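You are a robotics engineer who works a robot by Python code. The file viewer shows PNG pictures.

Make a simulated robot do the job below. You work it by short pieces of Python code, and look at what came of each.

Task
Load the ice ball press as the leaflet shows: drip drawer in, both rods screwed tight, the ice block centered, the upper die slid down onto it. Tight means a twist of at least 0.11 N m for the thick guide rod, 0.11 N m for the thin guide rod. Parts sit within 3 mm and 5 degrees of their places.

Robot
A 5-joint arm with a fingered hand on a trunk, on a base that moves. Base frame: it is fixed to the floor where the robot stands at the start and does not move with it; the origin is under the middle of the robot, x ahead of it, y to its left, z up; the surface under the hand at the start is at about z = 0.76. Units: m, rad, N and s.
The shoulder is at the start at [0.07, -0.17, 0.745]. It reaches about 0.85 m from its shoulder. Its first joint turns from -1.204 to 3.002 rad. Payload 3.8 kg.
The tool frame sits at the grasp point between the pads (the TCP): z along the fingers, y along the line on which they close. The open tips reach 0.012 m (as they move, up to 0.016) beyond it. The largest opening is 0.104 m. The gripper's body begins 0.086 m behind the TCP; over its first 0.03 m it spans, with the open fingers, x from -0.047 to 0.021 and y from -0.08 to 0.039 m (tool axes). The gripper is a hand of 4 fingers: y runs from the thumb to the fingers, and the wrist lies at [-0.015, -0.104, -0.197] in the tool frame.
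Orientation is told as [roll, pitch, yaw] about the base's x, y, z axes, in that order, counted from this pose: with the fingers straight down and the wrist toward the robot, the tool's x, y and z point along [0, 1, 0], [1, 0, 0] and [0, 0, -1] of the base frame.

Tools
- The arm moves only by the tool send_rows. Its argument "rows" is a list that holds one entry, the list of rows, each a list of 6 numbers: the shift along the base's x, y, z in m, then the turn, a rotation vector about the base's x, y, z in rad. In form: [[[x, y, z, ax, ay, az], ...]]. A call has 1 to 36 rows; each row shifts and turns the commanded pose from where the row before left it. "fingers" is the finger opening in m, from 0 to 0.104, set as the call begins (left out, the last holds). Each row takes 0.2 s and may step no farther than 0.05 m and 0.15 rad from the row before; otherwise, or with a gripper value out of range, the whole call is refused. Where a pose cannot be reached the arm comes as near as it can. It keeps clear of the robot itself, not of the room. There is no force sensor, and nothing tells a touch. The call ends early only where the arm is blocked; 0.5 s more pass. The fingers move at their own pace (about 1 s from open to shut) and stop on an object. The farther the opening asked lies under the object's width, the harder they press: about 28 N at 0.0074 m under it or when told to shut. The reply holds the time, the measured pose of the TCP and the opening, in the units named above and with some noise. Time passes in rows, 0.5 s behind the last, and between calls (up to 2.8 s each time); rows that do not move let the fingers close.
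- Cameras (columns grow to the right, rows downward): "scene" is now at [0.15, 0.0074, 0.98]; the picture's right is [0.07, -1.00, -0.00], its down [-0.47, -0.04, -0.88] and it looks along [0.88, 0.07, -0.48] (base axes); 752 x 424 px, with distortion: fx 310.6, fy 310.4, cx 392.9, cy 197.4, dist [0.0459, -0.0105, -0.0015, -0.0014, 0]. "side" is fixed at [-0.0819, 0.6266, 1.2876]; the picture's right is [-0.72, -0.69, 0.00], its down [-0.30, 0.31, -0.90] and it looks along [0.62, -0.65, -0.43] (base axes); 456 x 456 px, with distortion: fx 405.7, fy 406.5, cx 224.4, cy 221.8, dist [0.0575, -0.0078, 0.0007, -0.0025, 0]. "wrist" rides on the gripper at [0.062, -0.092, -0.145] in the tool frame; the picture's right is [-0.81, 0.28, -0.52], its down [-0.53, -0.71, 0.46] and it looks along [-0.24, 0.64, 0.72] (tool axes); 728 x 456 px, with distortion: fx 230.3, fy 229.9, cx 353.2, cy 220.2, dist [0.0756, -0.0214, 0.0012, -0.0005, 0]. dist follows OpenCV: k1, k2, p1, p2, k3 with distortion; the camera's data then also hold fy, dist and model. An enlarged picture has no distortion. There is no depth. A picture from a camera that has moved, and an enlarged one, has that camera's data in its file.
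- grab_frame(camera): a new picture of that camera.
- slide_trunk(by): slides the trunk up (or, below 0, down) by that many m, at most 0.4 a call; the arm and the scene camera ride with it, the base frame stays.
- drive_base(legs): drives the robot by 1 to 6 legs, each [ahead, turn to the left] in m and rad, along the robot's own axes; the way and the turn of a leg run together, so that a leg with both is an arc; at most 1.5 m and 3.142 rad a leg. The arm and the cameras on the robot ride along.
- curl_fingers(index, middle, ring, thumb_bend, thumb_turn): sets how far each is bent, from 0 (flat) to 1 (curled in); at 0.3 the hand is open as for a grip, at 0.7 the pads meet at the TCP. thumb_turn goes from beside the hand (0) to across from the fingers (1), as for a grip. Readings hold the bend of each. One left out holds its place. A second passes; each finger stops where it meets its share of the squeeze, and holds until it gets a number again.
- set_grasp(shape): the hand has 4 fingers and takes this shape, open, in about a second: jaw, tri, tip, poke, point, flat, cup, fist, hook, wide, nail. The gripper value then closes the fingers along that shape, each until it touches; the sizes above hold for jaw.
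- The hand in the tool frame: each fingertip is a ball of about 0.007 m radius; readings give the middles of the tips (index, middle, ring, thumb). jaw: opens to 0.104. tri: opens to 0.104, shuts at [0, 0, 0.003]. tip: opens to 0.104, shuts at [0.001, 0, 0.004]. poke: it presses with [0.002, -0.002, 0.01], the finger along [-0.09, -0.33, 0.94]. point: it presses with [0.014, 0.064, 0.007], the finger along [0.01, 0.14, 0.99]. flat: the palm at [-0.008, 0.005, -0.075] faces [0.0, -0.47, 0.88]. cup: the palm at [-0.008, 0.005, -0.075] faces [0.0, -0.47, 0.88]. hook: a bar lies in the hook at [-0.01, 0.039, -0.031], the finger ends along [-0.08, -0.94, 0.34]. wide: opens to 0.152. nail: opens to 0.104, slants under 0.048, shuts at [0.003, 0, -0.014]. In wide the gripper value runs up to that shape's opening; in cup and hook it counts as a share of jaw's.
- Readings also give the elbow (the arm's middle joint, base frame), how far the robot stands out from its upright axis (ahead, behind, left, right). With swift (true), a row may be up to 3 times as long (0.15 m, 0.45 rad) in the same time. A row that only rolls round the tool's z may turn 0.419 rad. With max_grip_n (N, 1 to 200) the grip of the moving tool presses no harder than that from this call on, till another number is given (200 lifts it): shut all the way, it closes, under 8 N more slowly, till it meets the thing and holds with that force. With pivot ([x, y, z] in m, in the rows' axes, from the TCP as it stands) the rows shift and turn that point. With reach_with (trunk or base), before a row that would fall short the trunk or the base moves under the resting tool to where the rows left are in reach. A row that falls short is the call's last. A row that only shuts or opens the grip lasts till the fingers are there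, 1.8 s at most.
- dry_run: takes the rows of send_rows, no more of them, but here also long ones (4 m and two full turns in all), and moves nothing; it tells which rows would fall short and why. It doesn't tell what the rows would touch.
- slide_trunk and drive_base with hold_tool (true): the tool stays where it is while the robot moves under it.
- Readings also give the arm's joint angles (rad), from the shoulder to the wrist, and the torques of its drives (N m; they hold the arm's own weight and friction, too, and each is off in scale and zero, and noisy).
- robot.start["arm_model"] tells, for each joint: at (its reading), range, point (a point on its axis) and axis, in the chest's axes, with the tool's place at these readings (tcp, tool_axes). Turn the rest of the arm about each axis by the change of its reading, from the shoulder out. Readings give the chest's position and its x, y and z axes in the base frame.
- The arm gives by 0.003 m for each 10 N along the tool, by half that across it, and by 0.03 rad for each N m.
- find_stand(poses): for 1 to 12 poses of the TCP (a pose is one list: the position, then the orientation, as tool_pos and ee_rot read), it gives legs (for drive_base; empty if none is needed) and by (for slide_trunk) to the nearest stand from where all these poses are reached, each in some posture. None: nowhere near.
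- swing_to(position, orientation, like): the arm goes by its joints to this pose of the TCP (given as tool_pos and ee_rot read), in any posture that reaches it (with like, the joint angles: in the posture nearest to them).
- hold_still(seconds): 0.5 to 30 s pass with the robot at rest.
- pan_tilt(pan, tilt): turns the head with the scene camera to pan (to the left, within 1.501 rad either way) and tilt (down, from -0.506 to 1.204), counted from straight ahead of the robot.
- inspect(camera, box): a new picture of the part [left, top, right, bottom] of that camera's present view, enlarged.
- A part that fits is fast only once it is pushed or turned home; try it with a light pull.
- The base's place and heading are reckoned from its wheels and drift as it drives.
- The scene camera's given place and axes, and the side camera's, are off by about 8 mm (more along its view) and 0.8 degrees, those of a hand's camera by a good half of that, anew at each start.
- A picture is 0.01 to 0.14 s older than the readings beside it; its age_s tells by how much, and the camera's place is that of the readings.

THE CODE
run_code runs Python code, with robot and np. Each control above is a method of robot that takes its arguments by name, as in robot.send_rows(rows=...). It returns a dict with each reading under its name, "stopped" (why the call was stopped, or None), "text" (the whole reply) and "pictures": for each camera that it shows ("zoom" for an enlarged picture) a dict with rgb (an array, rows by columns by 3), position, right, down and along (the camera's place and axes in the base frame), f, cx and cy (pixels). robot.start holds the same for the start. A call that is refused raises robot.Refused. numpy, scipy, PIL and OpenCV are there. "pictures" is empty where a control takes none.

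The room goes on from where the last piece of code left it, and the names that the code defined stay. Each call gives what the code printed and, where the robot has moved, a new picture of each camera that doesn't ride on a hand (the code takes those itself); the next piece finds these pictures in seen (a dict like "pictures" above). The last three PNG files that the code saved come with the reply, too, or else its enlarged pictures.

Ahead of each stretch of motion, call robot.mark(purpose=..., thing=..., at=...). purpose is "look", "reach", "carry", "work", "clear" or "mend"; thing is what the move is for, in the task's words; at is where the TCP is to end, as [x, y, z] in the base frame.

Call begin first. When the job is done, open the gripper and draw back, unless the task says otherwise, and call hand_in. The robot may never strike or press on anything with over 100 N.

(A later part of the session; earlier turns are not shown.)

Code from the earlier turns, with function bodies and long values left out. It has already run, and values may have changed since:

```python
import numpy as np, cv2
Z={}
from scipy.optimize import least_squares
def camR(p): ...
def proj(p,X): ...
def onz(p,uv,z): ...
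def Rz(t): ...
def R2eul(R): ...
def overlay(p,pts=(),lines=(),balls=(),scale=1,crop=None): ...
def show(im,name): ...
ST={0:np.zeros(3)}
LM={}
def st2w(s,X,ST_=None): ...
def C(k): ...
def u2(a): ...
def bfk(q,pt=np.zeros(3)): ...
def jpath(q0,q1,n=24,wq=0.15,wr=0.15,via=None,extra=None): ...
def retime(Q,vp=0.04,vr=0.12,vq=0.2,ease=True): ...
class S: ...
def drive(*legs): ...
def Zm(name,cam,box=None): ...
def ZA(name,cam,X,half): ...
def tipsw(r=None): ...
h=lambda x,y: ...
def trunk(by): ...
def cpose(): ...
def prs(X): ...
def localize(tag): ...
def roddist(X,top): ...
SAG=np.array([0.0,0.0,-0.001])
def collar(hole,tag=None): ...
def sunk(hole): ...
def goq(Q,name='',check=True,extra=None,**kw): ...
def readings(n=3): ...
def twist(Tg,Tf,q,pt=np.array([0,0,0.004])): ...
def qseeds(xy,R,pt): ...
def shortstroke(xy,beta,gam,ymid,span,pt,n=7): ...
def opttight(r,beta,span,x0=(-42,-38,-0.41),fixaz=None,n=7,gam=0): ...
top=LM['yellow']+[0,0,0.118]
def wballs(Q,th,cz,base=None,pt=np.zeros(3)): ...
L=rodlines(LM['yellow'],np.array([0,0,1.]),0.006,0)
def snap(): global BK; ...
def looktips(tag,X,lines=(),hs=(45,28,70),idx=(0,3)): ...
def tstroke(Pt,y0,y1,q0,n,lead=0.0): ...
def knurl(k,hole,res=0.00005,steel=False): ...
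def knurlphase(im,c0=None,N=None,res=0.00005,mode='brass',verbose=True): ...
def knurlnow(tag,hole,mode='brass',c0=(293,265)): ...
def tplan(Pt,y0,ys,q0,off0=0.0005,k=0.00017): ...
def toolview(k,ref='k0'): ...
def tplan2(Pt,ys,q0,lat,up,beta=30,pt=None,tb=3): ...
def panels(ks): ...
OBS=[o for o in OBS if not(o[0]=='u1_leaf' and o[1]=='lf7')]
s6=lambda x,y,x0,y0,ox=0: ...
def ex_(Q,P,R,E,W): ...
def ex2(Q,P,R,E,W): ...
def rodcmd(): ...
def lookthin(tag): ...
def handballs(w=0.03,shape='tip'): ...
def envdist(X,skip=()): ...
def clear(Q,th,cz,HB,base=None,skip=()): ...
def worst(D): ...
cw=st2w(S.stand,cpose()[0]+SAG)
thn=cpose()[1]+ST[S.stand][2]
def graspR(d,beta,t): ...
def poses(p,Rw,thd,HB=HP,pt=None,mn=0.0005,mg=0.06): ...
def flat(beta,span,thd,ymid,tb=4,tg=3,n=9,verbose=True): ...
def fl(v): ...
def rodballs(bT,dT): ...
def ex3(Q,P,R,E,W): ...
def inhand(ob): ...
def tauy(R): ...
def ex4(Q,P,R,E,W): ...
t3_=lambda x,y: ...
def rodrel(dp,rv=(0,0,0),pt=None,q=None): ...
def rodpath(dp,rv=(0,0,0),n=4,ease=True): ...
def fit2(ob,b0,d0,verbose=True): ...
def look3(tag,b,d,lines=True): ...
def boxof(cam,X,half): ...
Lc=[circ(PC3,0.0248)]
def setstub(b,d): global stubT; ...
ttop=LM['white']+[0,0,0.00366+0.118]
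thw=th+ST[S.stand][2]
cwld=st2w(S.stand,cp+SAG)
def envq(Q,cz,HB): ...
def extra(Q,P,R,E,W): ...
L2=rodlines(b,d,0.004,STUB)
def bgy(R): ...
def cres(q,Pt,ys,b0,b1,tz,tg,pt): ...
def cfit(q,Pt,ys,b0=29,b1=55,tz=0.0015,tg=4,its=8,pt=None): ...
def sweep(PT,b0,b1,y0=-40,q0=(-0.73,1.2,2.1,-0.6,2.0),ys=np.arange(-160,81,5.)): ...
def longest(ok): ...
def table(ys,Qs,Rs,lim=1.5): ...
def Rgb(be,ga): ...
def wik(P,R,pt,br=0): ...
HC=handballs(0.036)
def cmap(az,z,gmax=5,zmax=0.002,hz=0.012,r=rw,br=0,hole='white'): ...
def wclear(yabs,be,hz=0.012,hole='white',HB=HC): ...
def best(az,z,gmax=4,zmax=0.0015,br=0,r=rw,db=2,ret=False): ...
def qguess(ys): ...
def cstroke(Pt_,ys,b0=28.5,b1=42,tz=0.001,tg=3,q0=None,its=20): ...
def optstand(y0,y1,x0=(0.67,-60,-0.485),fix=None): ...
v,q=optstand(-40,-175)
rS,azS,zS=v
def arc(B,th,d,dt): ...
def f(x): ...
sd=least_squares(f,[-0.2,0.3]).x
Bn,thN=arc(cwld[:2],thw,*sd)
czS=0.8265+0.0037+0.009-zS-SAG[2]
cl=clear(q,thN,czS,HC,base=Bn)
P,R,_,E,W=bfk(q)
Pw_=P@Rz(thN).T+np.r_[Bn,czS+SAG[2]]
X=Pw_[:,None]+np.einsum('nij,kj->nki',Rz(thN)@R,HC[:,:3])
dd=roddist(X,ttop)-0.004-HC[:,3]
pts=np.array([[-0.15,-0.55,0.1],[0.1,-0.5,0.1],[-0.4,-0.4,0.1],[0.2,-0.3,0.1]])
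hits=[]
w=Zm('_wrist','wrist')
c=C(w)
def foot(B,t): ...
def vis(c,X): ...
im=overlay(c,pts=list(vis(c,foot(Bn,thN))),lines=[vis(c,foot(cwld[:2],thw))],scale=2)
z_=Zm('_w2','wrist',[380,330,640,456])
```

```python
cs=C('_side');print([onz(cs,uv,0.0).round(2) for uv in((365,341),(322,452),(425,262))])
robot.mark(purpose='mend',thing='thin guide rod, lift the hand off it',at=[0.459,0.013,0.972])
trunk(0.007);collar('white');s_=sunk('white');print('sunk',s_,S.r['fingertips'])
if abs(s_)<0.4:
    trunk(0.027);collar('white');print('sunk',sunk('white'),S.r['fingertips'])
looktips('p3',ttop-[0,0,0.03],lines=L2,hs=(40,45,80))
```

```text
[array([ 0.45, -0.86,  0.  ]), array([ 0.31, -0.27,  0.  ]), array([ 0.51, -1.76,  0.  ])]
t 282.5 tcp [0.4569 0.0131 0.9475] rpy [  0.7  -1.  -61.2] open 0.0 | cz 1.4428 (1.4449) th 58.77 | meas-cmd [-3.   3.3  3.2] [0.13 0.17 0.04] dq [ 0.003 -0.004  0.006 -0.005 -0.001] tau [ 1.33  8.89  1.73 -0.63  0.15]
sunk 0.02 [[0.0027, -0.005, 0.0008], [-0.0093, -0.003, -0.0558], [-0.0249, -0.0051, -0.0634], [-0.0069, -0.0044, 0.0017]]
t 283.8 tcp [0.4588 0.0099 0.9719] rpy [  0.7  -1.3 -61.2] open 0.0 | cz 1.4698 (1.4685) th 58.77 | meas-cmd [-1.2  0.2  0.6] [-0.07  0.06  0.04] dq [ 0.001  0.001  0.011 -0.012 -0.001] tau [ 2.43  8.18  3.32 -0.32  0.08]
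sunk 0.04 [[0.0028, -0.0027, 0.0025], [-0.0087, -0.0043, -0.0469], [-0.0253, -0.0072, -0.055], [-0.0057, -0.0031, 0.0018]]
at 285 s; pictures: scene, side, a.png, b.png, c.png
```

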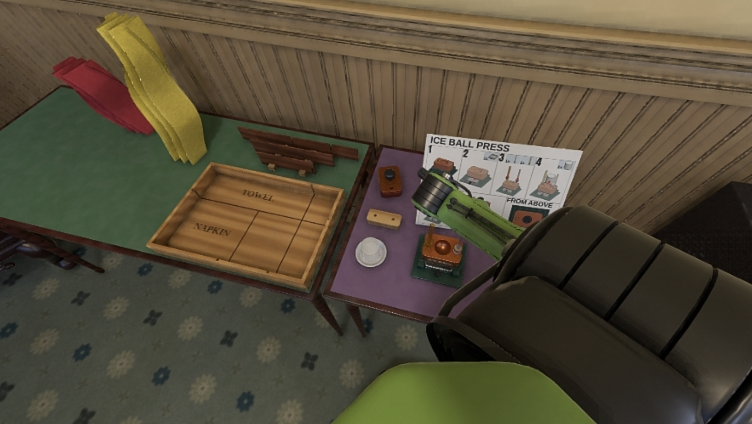

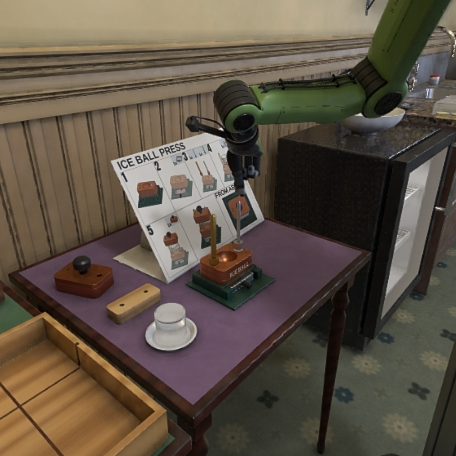

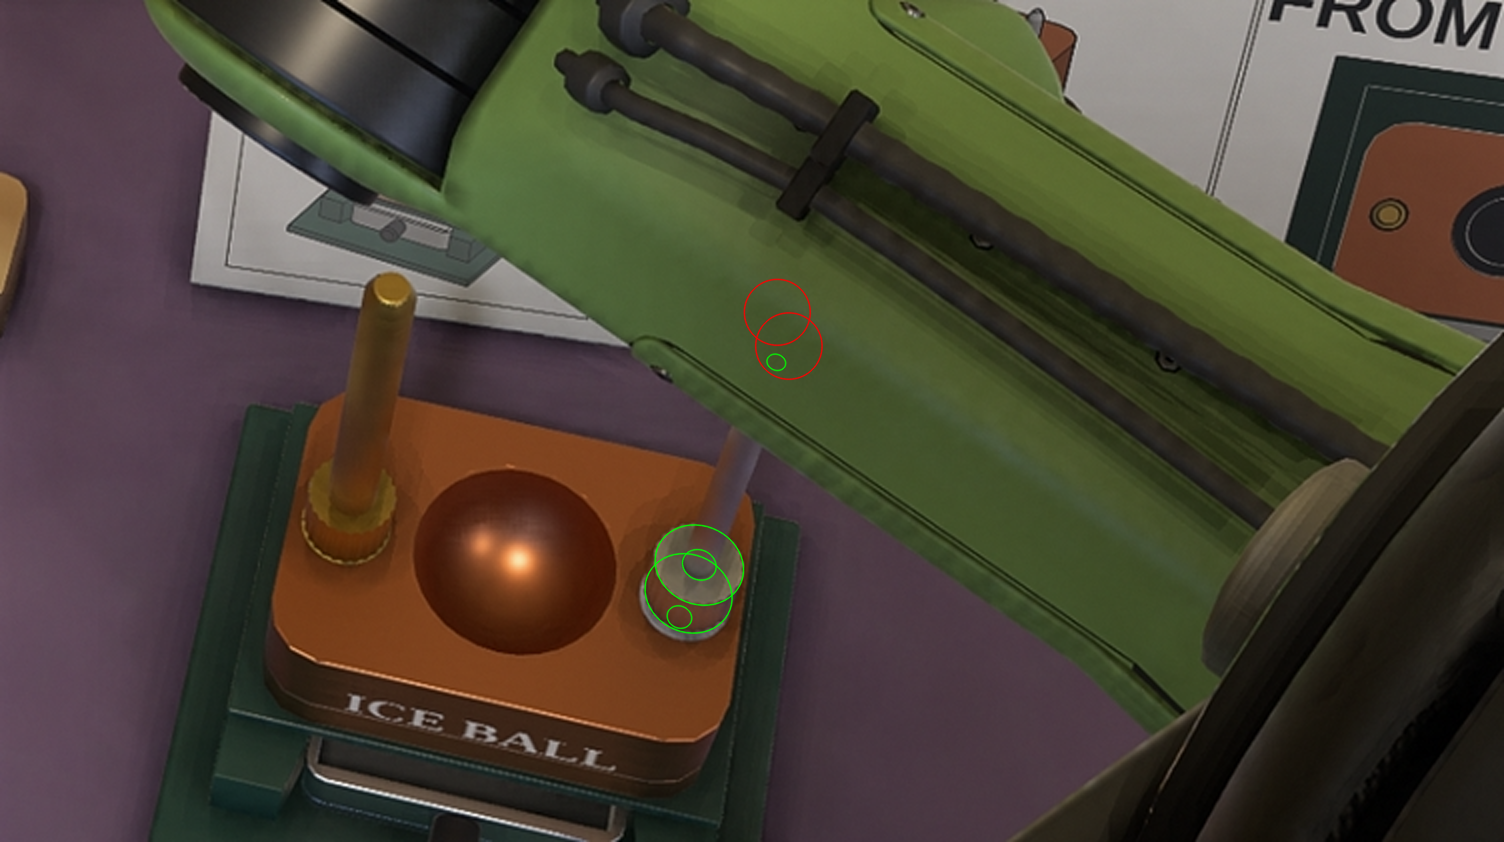

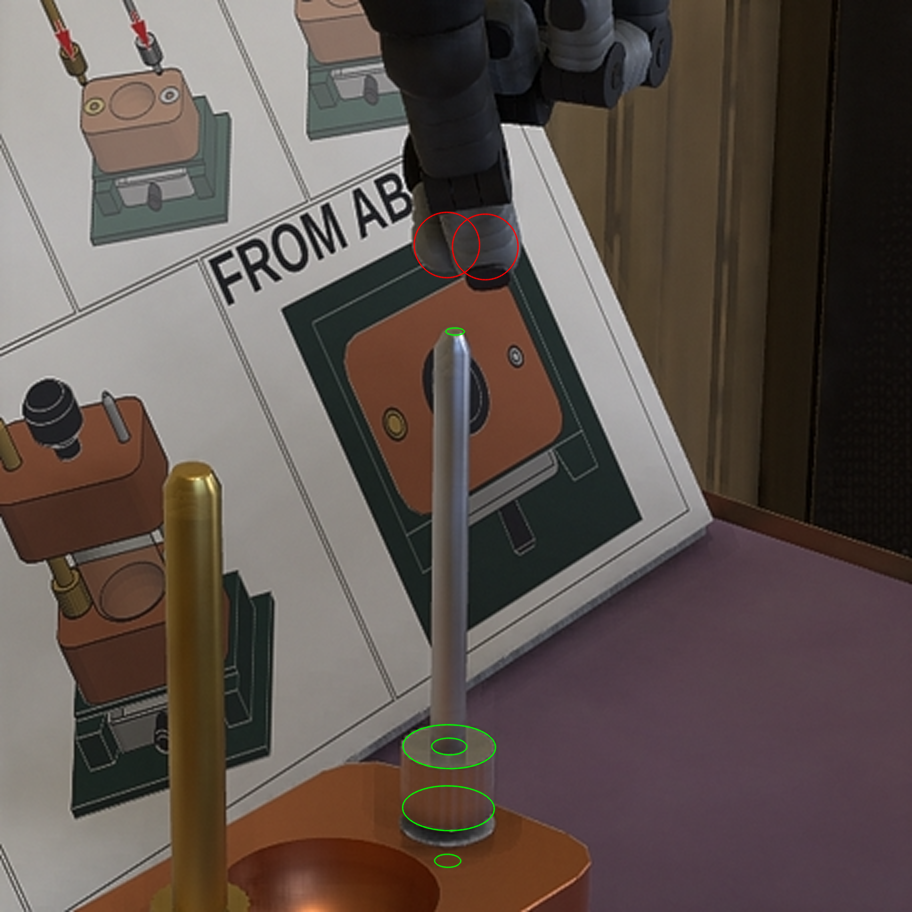

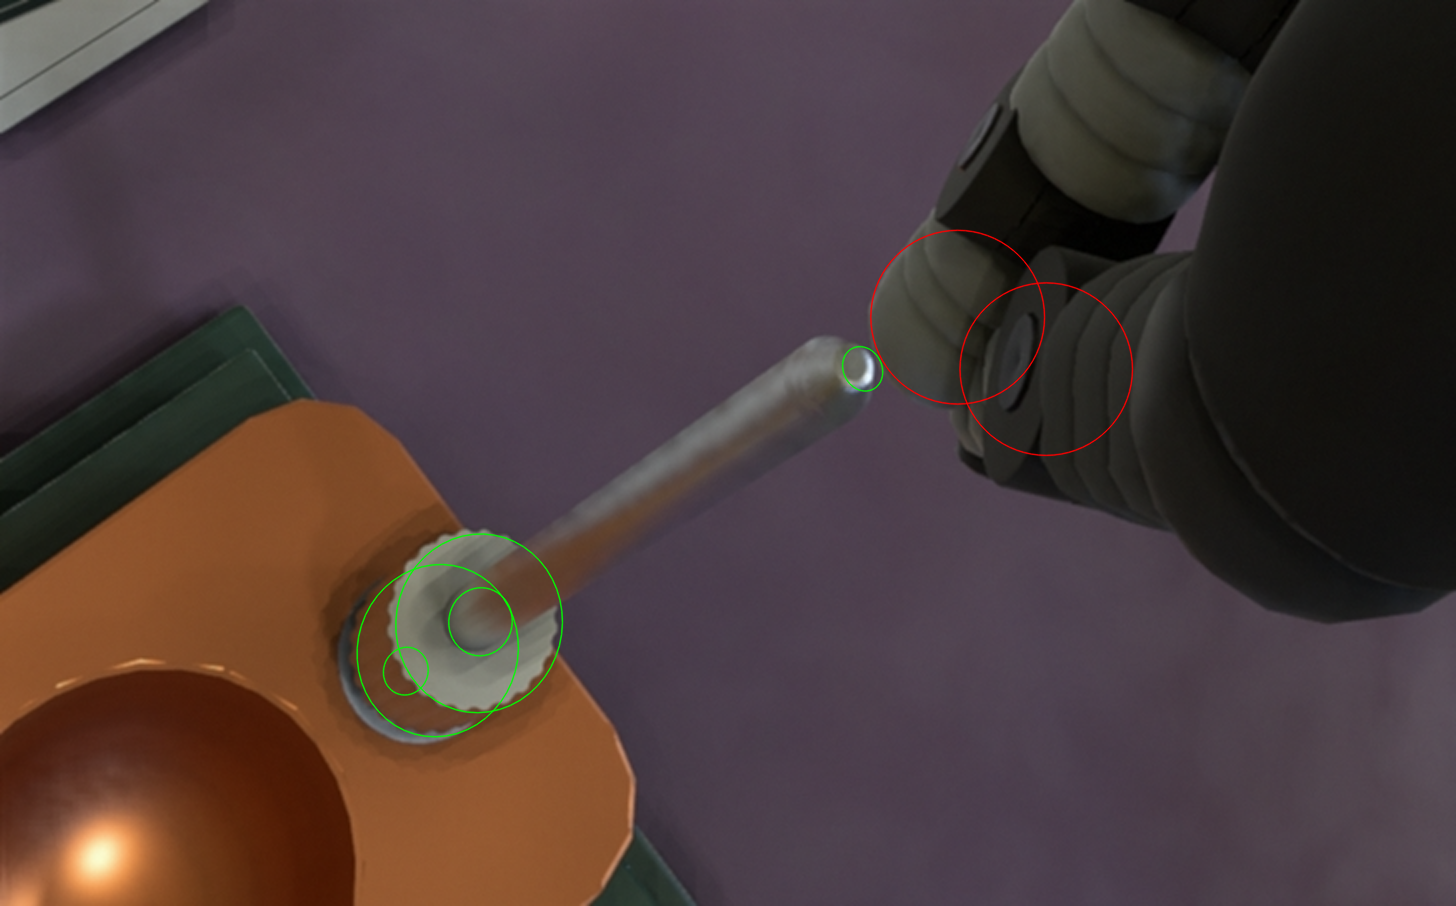

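```python
robot.mark(purpose='reach',thing='thin guide rod, by its collar',at=[0.4627,0.0043,0.842])
drive((sd[0],sd[1]*1.008))
cp,th=cpose();print(cp,np.degrees(th),st2w(S.stand,cp),Bn,np.degrees(thN))
localize('s6')
show(overlay(C('s6_leaf'),pts=[v for k,v in LM.items() if k.startswith('lf')],scale=2),'a.png');show(overlay(C('s6_press'),lines=L+L2+Lc,scale=2),'b.png')
```

```text
t 287.1 tcp [ 0.3005 -0.0429  0.9723] rpy [  0.9  -1.3 -33.9] open 0.0 | cz 1.4698 (1.4692) th 85.96 | meas-cmd [-1.6  1.7  1. ] [ 0.05 -0.08  0.13] dq [ 0.003  0.     0.009 -0.012 -0.003] tau [ 2.77  7.37  3.12 -0.28  0.09]
[-0.1483 -0.2963  1.4698] 85.95724635797221 [-0.1496 -0.2954  1.4698] [-0.1481 -0.2896] 84.81900871340635
s6_leaf leaflet matches 19
at 288 s; pictures: scene, side, a.png, b.png
```

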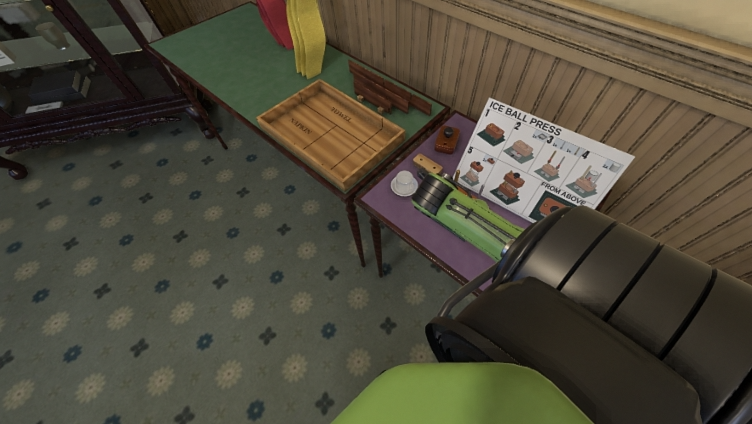

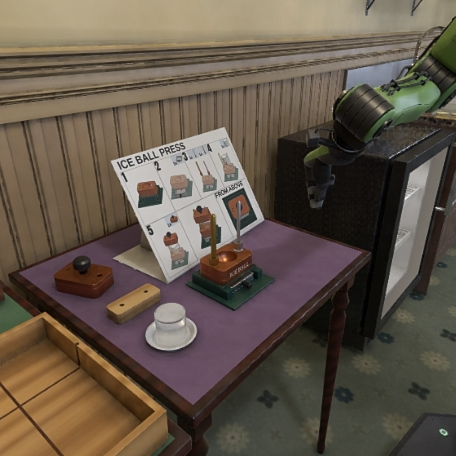

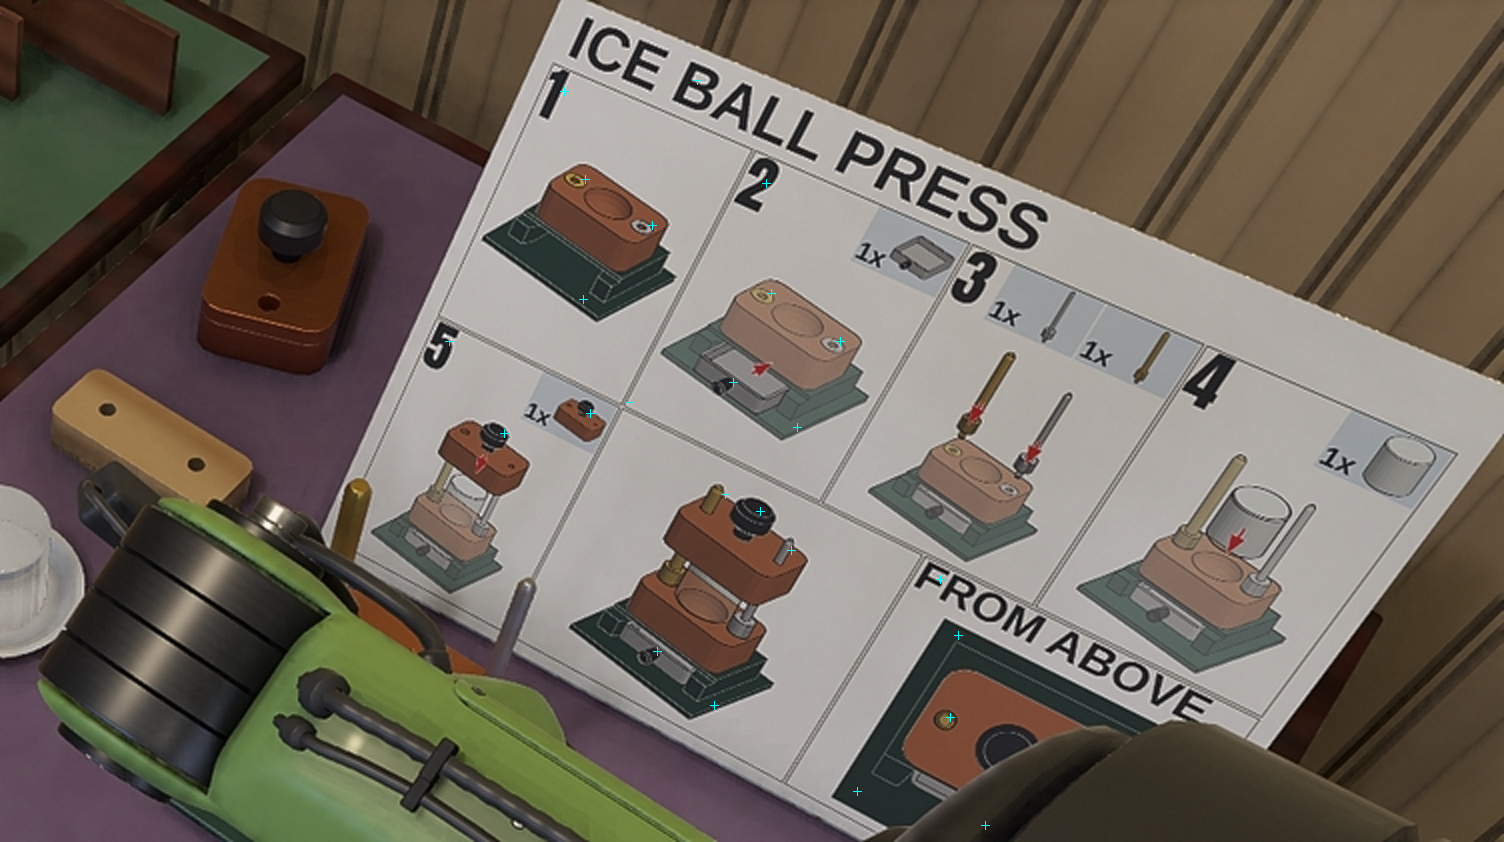

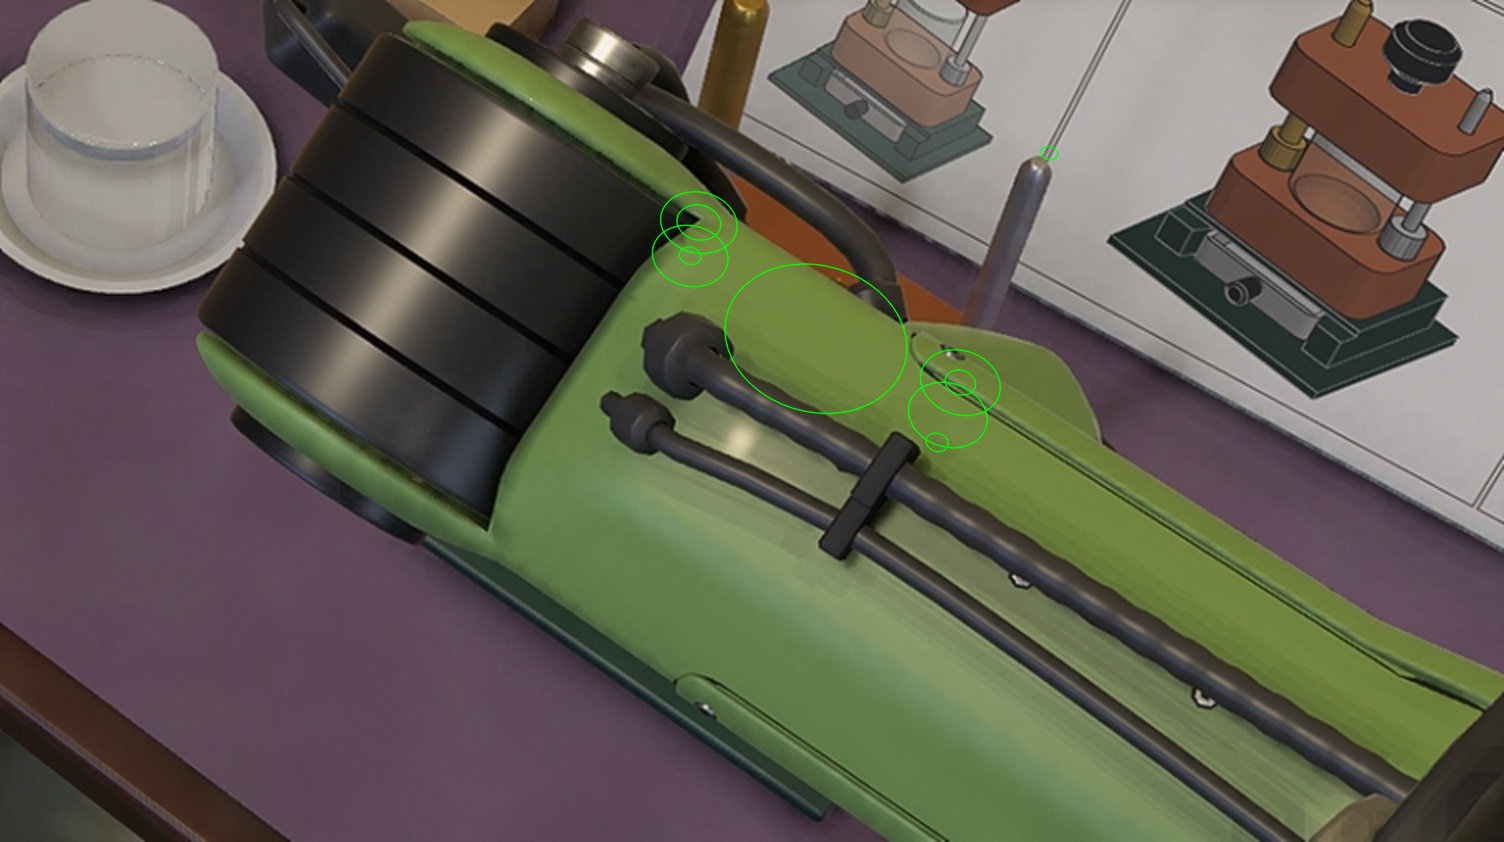

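```python
def fitstand(ob,st=None):
    st=S.stand if st is None else st
    def f(v):
        ST[st]=np.array(v);return np.concatenate([(proj(C(k),X)[0]-uv)/s for k,X,uv,s in ob])
    s=least_squares(f,ST[st].copy(),x_scale=0.001,loss='soft_l1');ST[st]=s.x;print('stand',s.x,'res',np.linalg.norm(s.fun.reshape(-1,2),axis=1).round(1))
ob=[(o[0],LM[o[1]],o[2],1.0) for o in OBS if o[0]=='s6_leaf']
ob+=[('s6_leaf',LM['diebig'],h(268,302),1.),('s6_leaf',top,h(358,484),1.),('s6_leaf',ttop,h(527,581),1.),('s6_press',ttop,h(1040,160),1.)]
fitstand(ob)
def base_w():
    global thw,cwld,thn,cw
    cp,th=cpose();thw=th+ST[S.stand][2];cwld=st2w(S.stand,cp+SAG);thn=thw;cw=cwld.copy();return cwld,np.degrees(thw)
print(base_w())
Pw=LM['white']+[0,0,0.0037+0.0085];rel=Rz(-thw)@(Pw-cwld);print(np.hypot(*rel[:2]),np.degrees(np.arctan2(rel[1],rel[0])))
v,q=optstand(-40,-175,fix=[np.hypot(*rel[:2]),np.degrees(np.arctan2(rel[1],rel[0]))])
czS=Pw[2]-v[2]-SAG[2];Pt=np.r_[rel[:2],v[2]];print(czS,S.cz-czS)
def extra(Q,P,R,E,W):
    dd=envq(Q,S.cz,HC)[0];c=clear(Q,thw,S.cz,HC)
    return np.r_[3*np.maximum(0,0.015-dd).ravel(),2*np.maximum(0,0.03-c['leaf']).ravel(),2*np.maximum(0,0.03-c['thick']).ravel()]
Qp=jpath(S.q,q[0],n=16,extra=extra)
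dd,Pw_,Rw_=envq(Qp,S.cz,HC);c=clear(Qp,thw,S.cz,HC)
for i in range(0,len(Qp),2):print(i,Pw_[i],np.degrees(R2eul(Rw_[i])).round(0),Qp[i].round(2),'thin %.1f'%(dd[i].min()*1e3),{k:round(float(v[i].min())*1e3) for k,v in c.items() if k in('leaf','thick')})
```

```text
stand [ 0.0059  0.0037 -0.0206] res [ 0.3  0.3  0.3  0.2  0.4  0.2  0.4  0.2  0.1  0.3  0.3  0.1  0.1  0.3  0.5  0.4 12.7  0.3  0.3  0.4  1.1  1.3  1.2]
(array([-0.1485, -0.2895,  1.4688]), np.float64(84.77796002563352))
0.6779728577896385 -59.081371592884786
-40 -175 [  0.678  -59.0814  -0.4737] 
 dz [ 0.1 -0.  -0.1 -0.1 -0.   0.   0.   0.   0.   0.   0.   0.   0.   0.   0. ] 
 be [28.5 28.5 28.4 28.4 28.6 31.  32.5 33.  32.2 30.6 28.5 28.5 28.4 28.4 28.4] 
 ga [-3.2  1.   3.   2.5  0.   0.   0.   0.   0.   0.   0.   1.1  1.9  2.3  2.4] margin 0.08
1.3134585328043515 0.1563039226226095
0 [ 0.3069 -0.0472  0.9703] [  1.  -1. -35.] [-0.21  0.58  1.85 -1.97  2.13] thin 138.7 {'leaf': 305, 'thick': 187}
2 [ 0.3317 -0.0355  0.9632] [  6.  -0. -25.] [-0.3   0.65  1.86 -1.73  2.1 ] thin 106.2 {'leaf': 276, 'thick': 157}
4 [ 0.3546 -0.0242  0.9587] [ 11.  -0. -14.] [-0.39  0.73  1.84 -1.48  2.08] thin 76.4 {'leaf': 251, 'thick': 129}
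6 [ 0.3757 -0.0136  0.9565] [16. -1. -4.] [-0.47  0.82  1.8  -1.22  2.07] thin 50.1 {'leaf': 230, 'thick': 105}
8 [ 0.3952 -0.0041  0.9571] [19. -2.  7.] [-0.55  0.91  1.73 -0.95  2.06] thin 28.7 {'leaf': 212, 'thick': 84}
10 [0.4133 0.0037 0.9611] [22. -2. 17.] [-0.61  1.    1.64 -0.67  2.06] thin 17.3 {'leaf': 198, 'thick': 67}
12 [0.4309 0.0081 0.9686] [24. -2. 27.] [-0.65  1.08  1.53 -0.39  2.05] thin 15.0 {'leaf': 187, 'thick': 58}
14 [0.4481 0.0075 0.9804] [26. -3. 36.] [-0.68  1.15  1.4  -0.1   2.03] thin 24.8 {'leaf': 172, 'thick': 60}
16 [0.4636 0.0031 0.998 ] [28. -3. 45.] [-0.69  1.2   1.27  0.17  2.  ] thin 40.4 {'leaf': 162, 'thick': 74}
at 288 s; pictures: none, as the robot has not moved
```

```python
def extra(Q,P,R,E,W):
    dd=envq(Q,S.cz,HC)[0];c=clear(Q,thw,S.cz,HC)
    return np.r_[3*np.maximum(0,0.03-dd).ravel(),2*np.maximum(0,0.03-c['leaf']).ravel(),2*np.maximum(0,0.03-c['thick']).ravel()]
Qp=jpath(S.q,q[0],n=16,extra=extra);Q=retime(Qp,vp=0.03,vr=0.12,vq=0.2);print(len(Q),(envq(Q,S.cz,HC)[0].min(1)*1000).round())
goq(Q,'over_thin',fingers=0.038)
print(tipsw()[[0,3]].mean(0)-Pw)
trunk(-0.075)
print(tipsw()[[0,3]].mean(0)-Pw)
looktips('p4',tipsw()[[0,3]].mean(0),lines=L2+L,hs=(50,45,90))
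```

```text
15 [139. 130. 112.  95.  78.  63.  50.  39.  32.  30.  30.  30.  31.  37.  40.]
t 292.8 tcp [0.4575 0.0115 0.9987] rpy [28.4 -2.8 46.2] open 0.0346 | cz 1.4698 (1.4689) th 85.96 | meas-cmd [-0.7  1.8 -0.3] [-0.39  0.2   0.26] dq [-0.006  0.012  0.005  0.     0.009] tau [ 0.1  11.95 -0.74  0.15  0.04]
[0.     0.0026 0.1567]
t 294.2 tcp [0.4576 0.012  0.9253] rpy [28.4 -3.  46.2] open 0.0346 | cz 1.3948 (1.3944) th 85.96 | meas-cmd [-0.3  2.5  1.3] [-0.22  0.04  0.26] dq [-0.003  0.008  0.005 -0.004  0.007] tau [ 1.03 11.53 -0.82  0.19  0.06]
[0.0002 0.0031 0.0833]
at 294 s; pictures: scene, side, a.png, b.png, c.png
```

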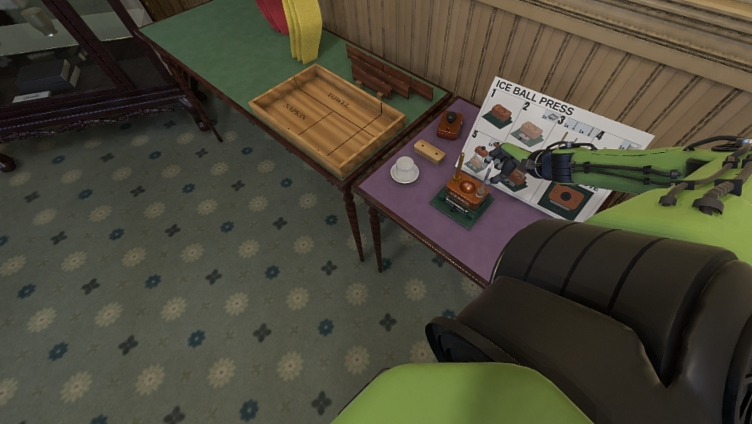

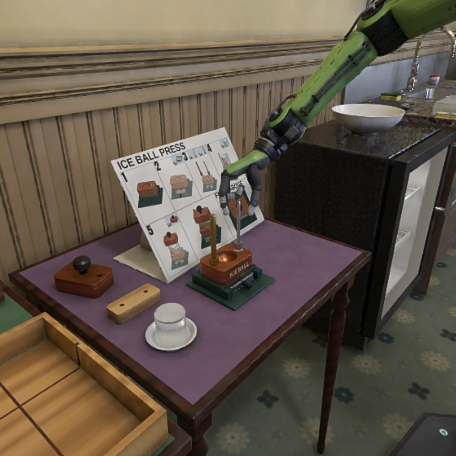

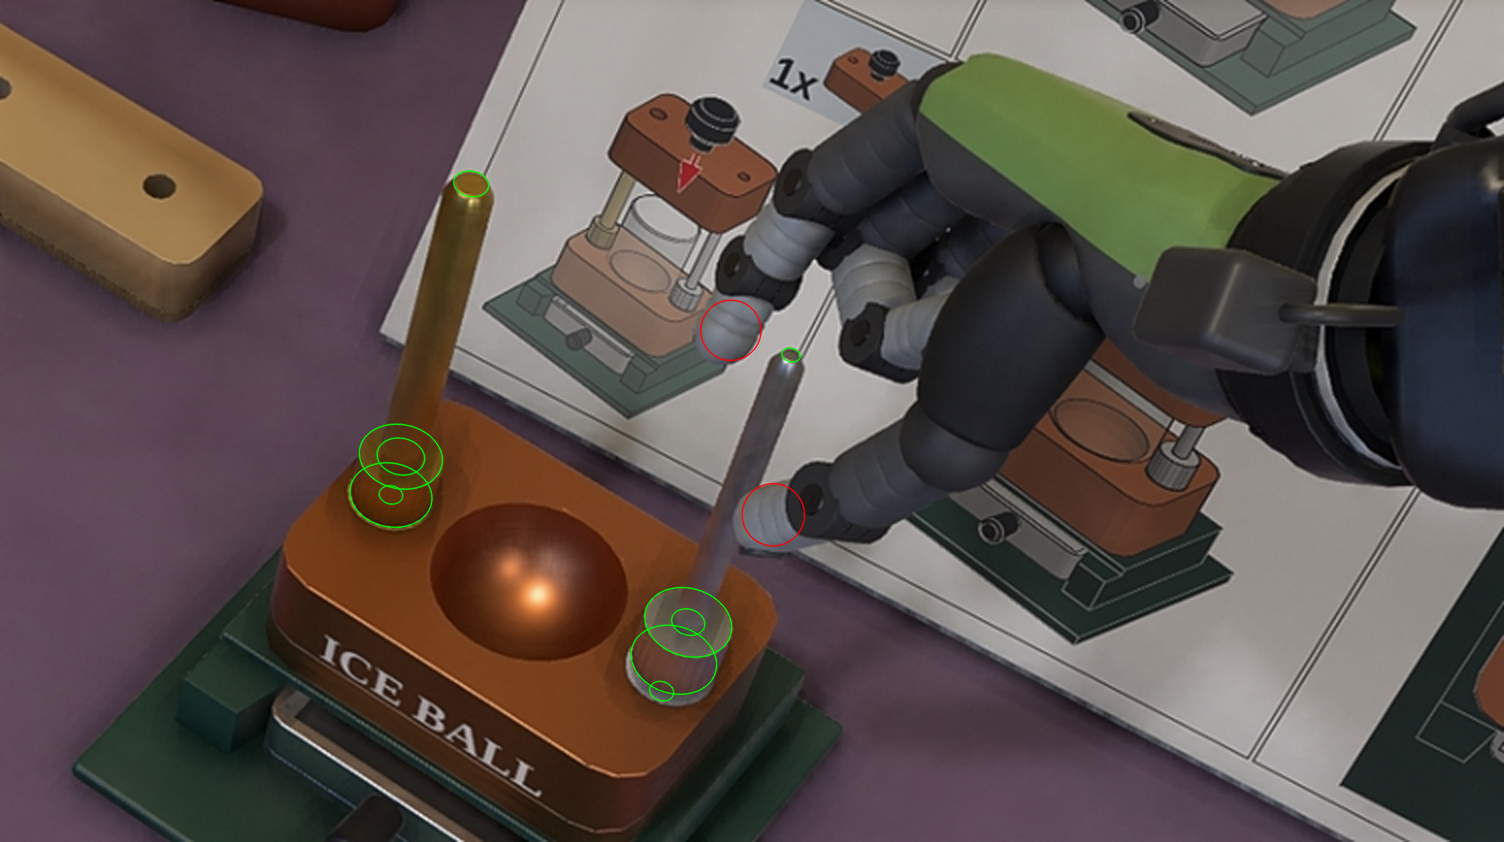

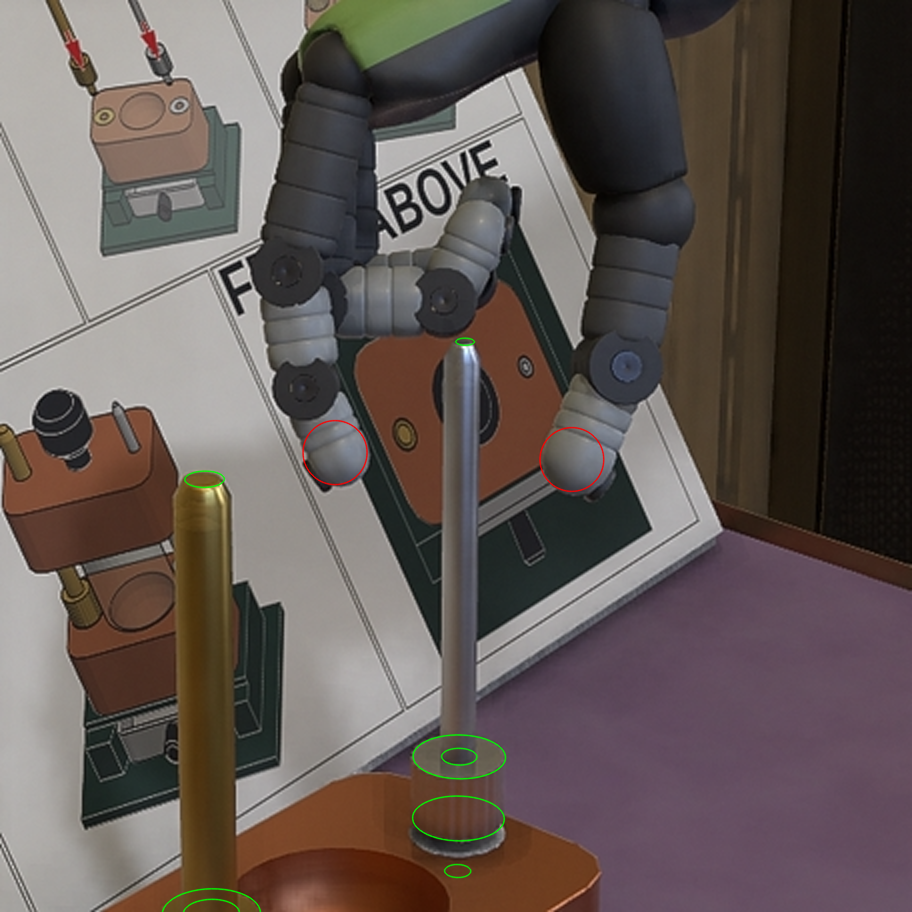

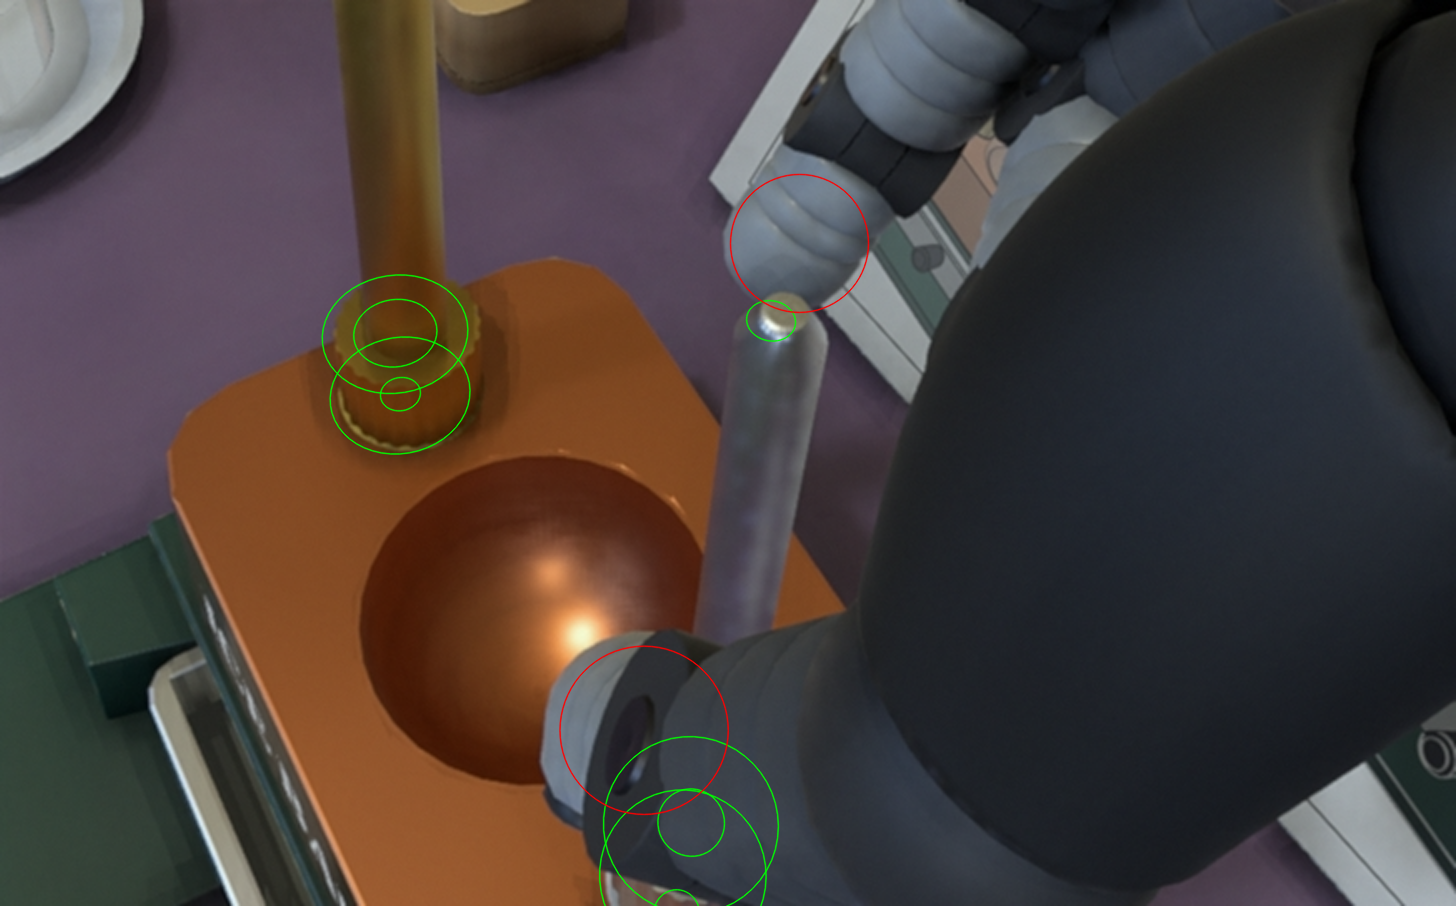

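```python
corr=np.array([0.0002,-0.0033,0]);Pt=Pt+Rz(-thw)@corr
q1,r1=cstroke(Pt,[-40],q0=S.q[None]);print(r1.round(2),q1-S.q)
goq(np.array([S.q,(S.q+q1[0])/2,q1[0]]),'centre')
trunk(-0.0823)
print(tipsw()[[0,3]].mean(0)-Pw)
looktips('p5',tipsw()[[0,3]].mean(0),lines=L2+L,hs=(50,30,70))
```

```text
[[-0.02  0.01  0.07 -0.85 -0.08  0.02 -0.07  0.    0.    0.    0.    0.  ]] [[-0.0128  0.0087 -0.0015  0.0075  0.0145]]
t 295.4 tcp [0.4563 0.0088 0.9235] rpy [28.3 -2.8 46. ] open 0.0346 | cz 1.3948 (1.3943) th 85.97 | meas-cmd [-1.8  2.7 -0.5] [ 0.01 -0.26  0.02] dq [ 0.001  0.003  0.007 -0.007 -0.001] tau [ 0.22 12.02 -0.8   0.22  0.09]
t 296.9 tcp [0.4572 0.0099 0.8423] rpy [28.4 -2.6 46.1] open 0.0346 | cz 1.3125 (1.3110) th 85.97 | meas-cmd [-0.8  3.8  0.6] [ 0.01 -0.1   0.14] dq [-0.     0.004  0.007 -0.006  0.002] tau [ 0.4  11.4  -0.78  0.12  0.05]
[-0.0003  0.001   0.0003]
at 297 s; pictures: scene, side, a.png, b.png, c.png
```

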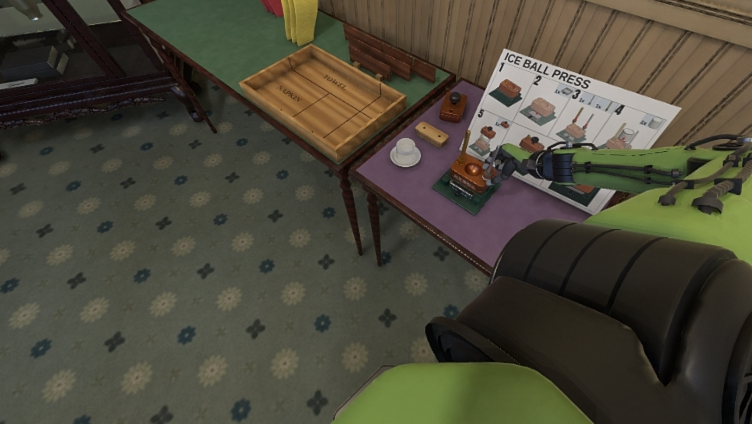

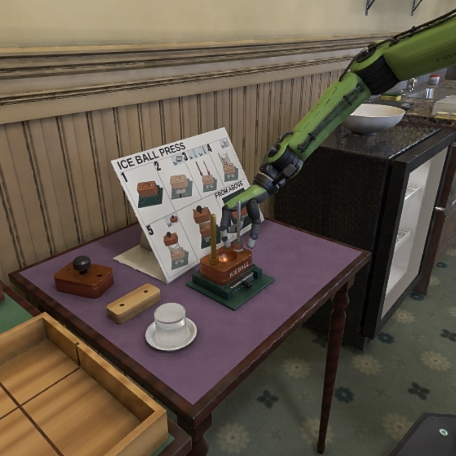

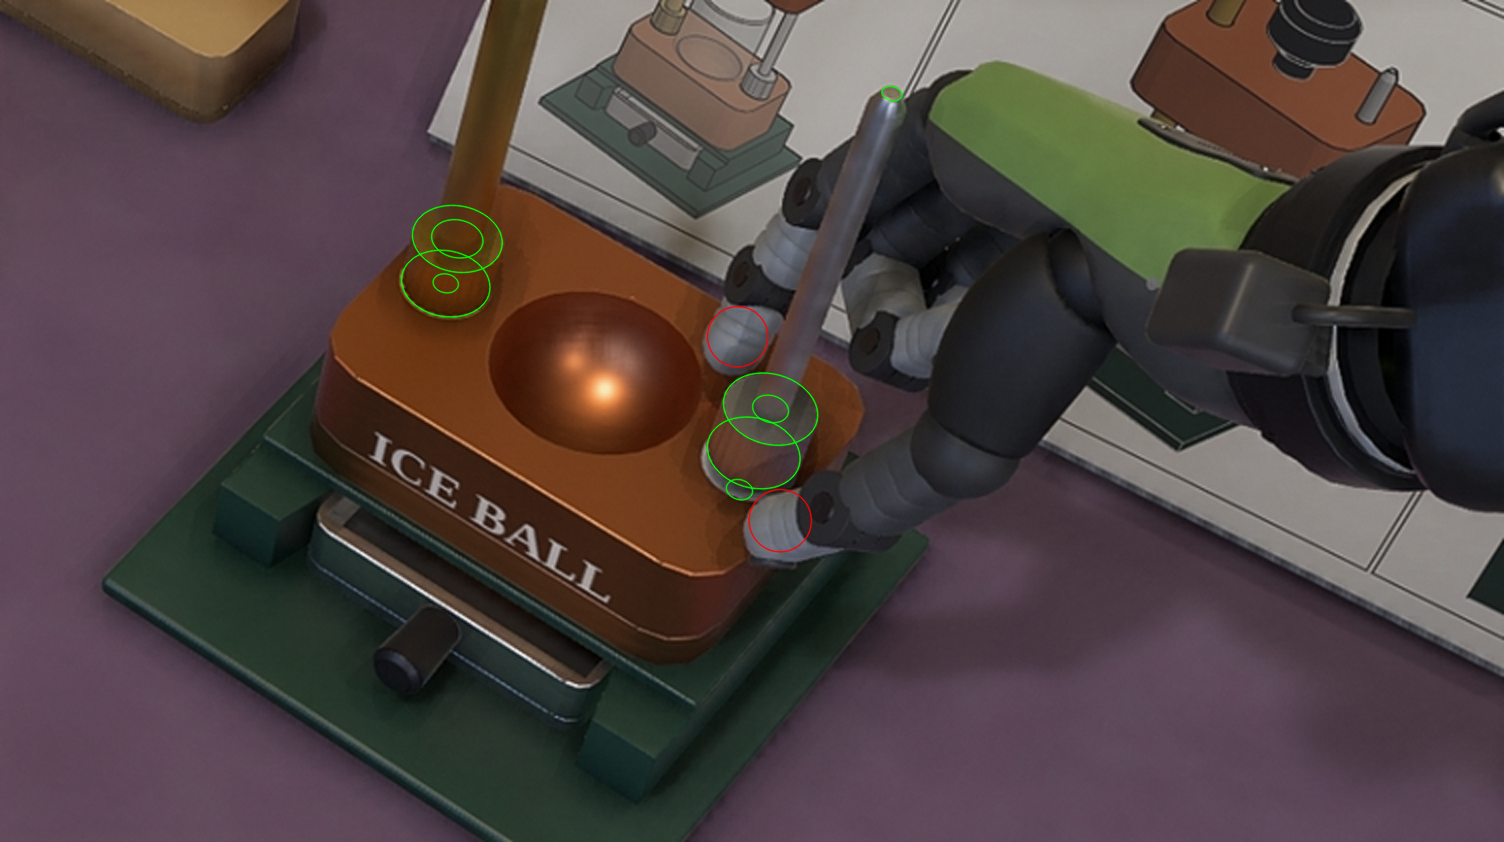

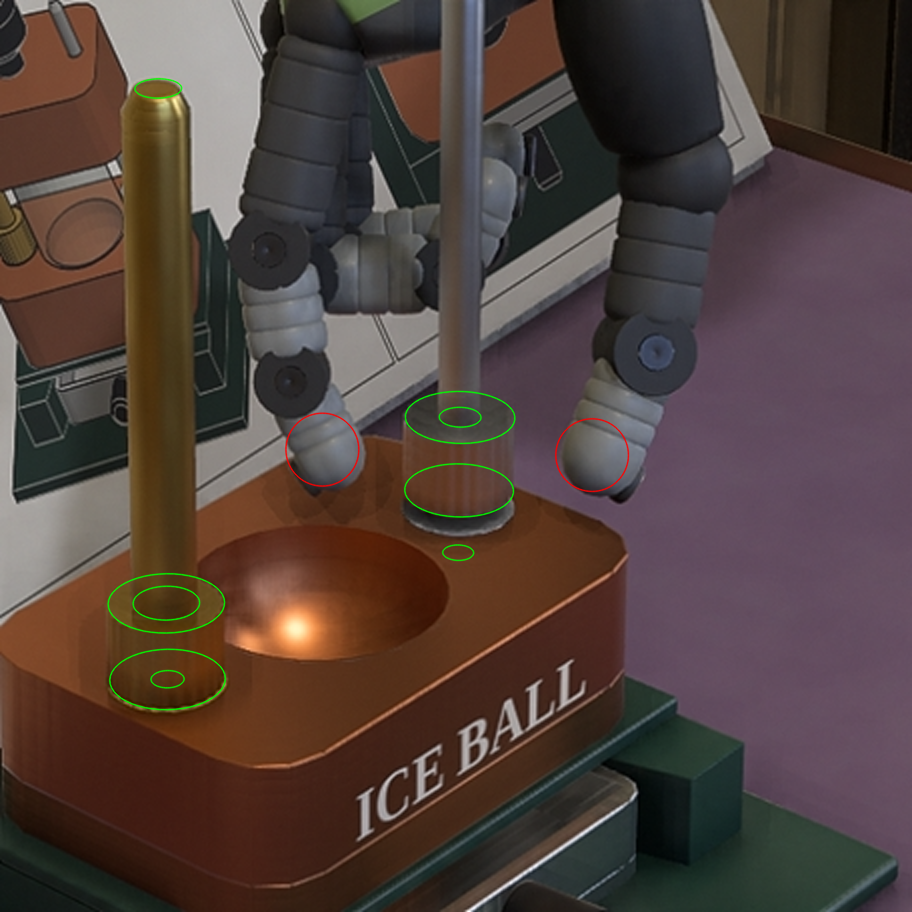

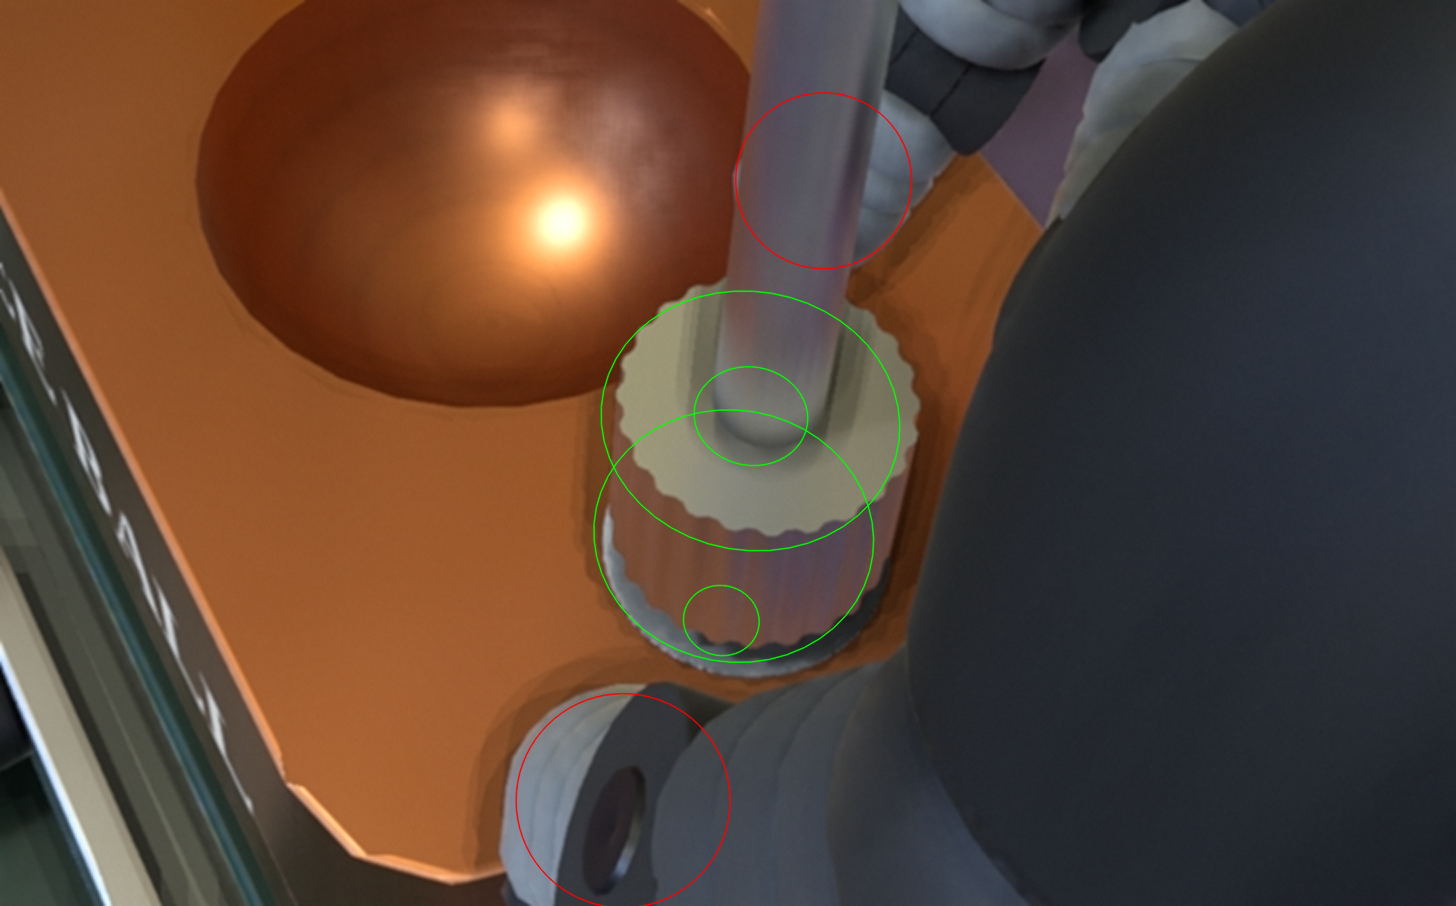

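```python
print([k for k in Z if k.startswith('k') or k.startswith('g')][:60])
ks=[k for k in Z if k.startswith('k') and Z[k]['cam']=='wrist']
print([(k,Z[k]['reading']['opening'],Z[k]['reading']['clock']) for k in ks])
```

```text
['g_sc', 'g_sd', 'g_w', 'gap', 'k0', 'k1', 'k1s', 'k2', 'k3', 'k4', 'k5', 'k6', 'k7', 'k8', 'k9', 'k10', 'k9s', 'k11', 'k14', 'k15', 'k15s', 'k15c']
[('k0', 0.014, 201.3), ('k1', 0.0136, 203.1), ('k2', 0.0127, 203.8), ('k3', 0.0388, 207.1), ('k4', 0.0152, 209.7), ('k5', 0.0145, 211.8), ('k6', 0.0344, 216.2), ('k7', 0.0344, 218.2), ('k8', 0.0178, 219.5), ('k9', 0.0136, 220.9), ('k10', 0.0136, 221.4), ('k11', 0.0137, 222.4), ('k14', 0.0078, 224.0), ('k15', 0.0417, 225.5)]
at 297 s; pictures: none, as the robot has not moved
```

```python
ZA('q0','wrist',LM['white']+[0,0,0.012],61)
panels(['k7','k8','k9','q0'])
```

```text
at 297 s; pictures: a.png
```

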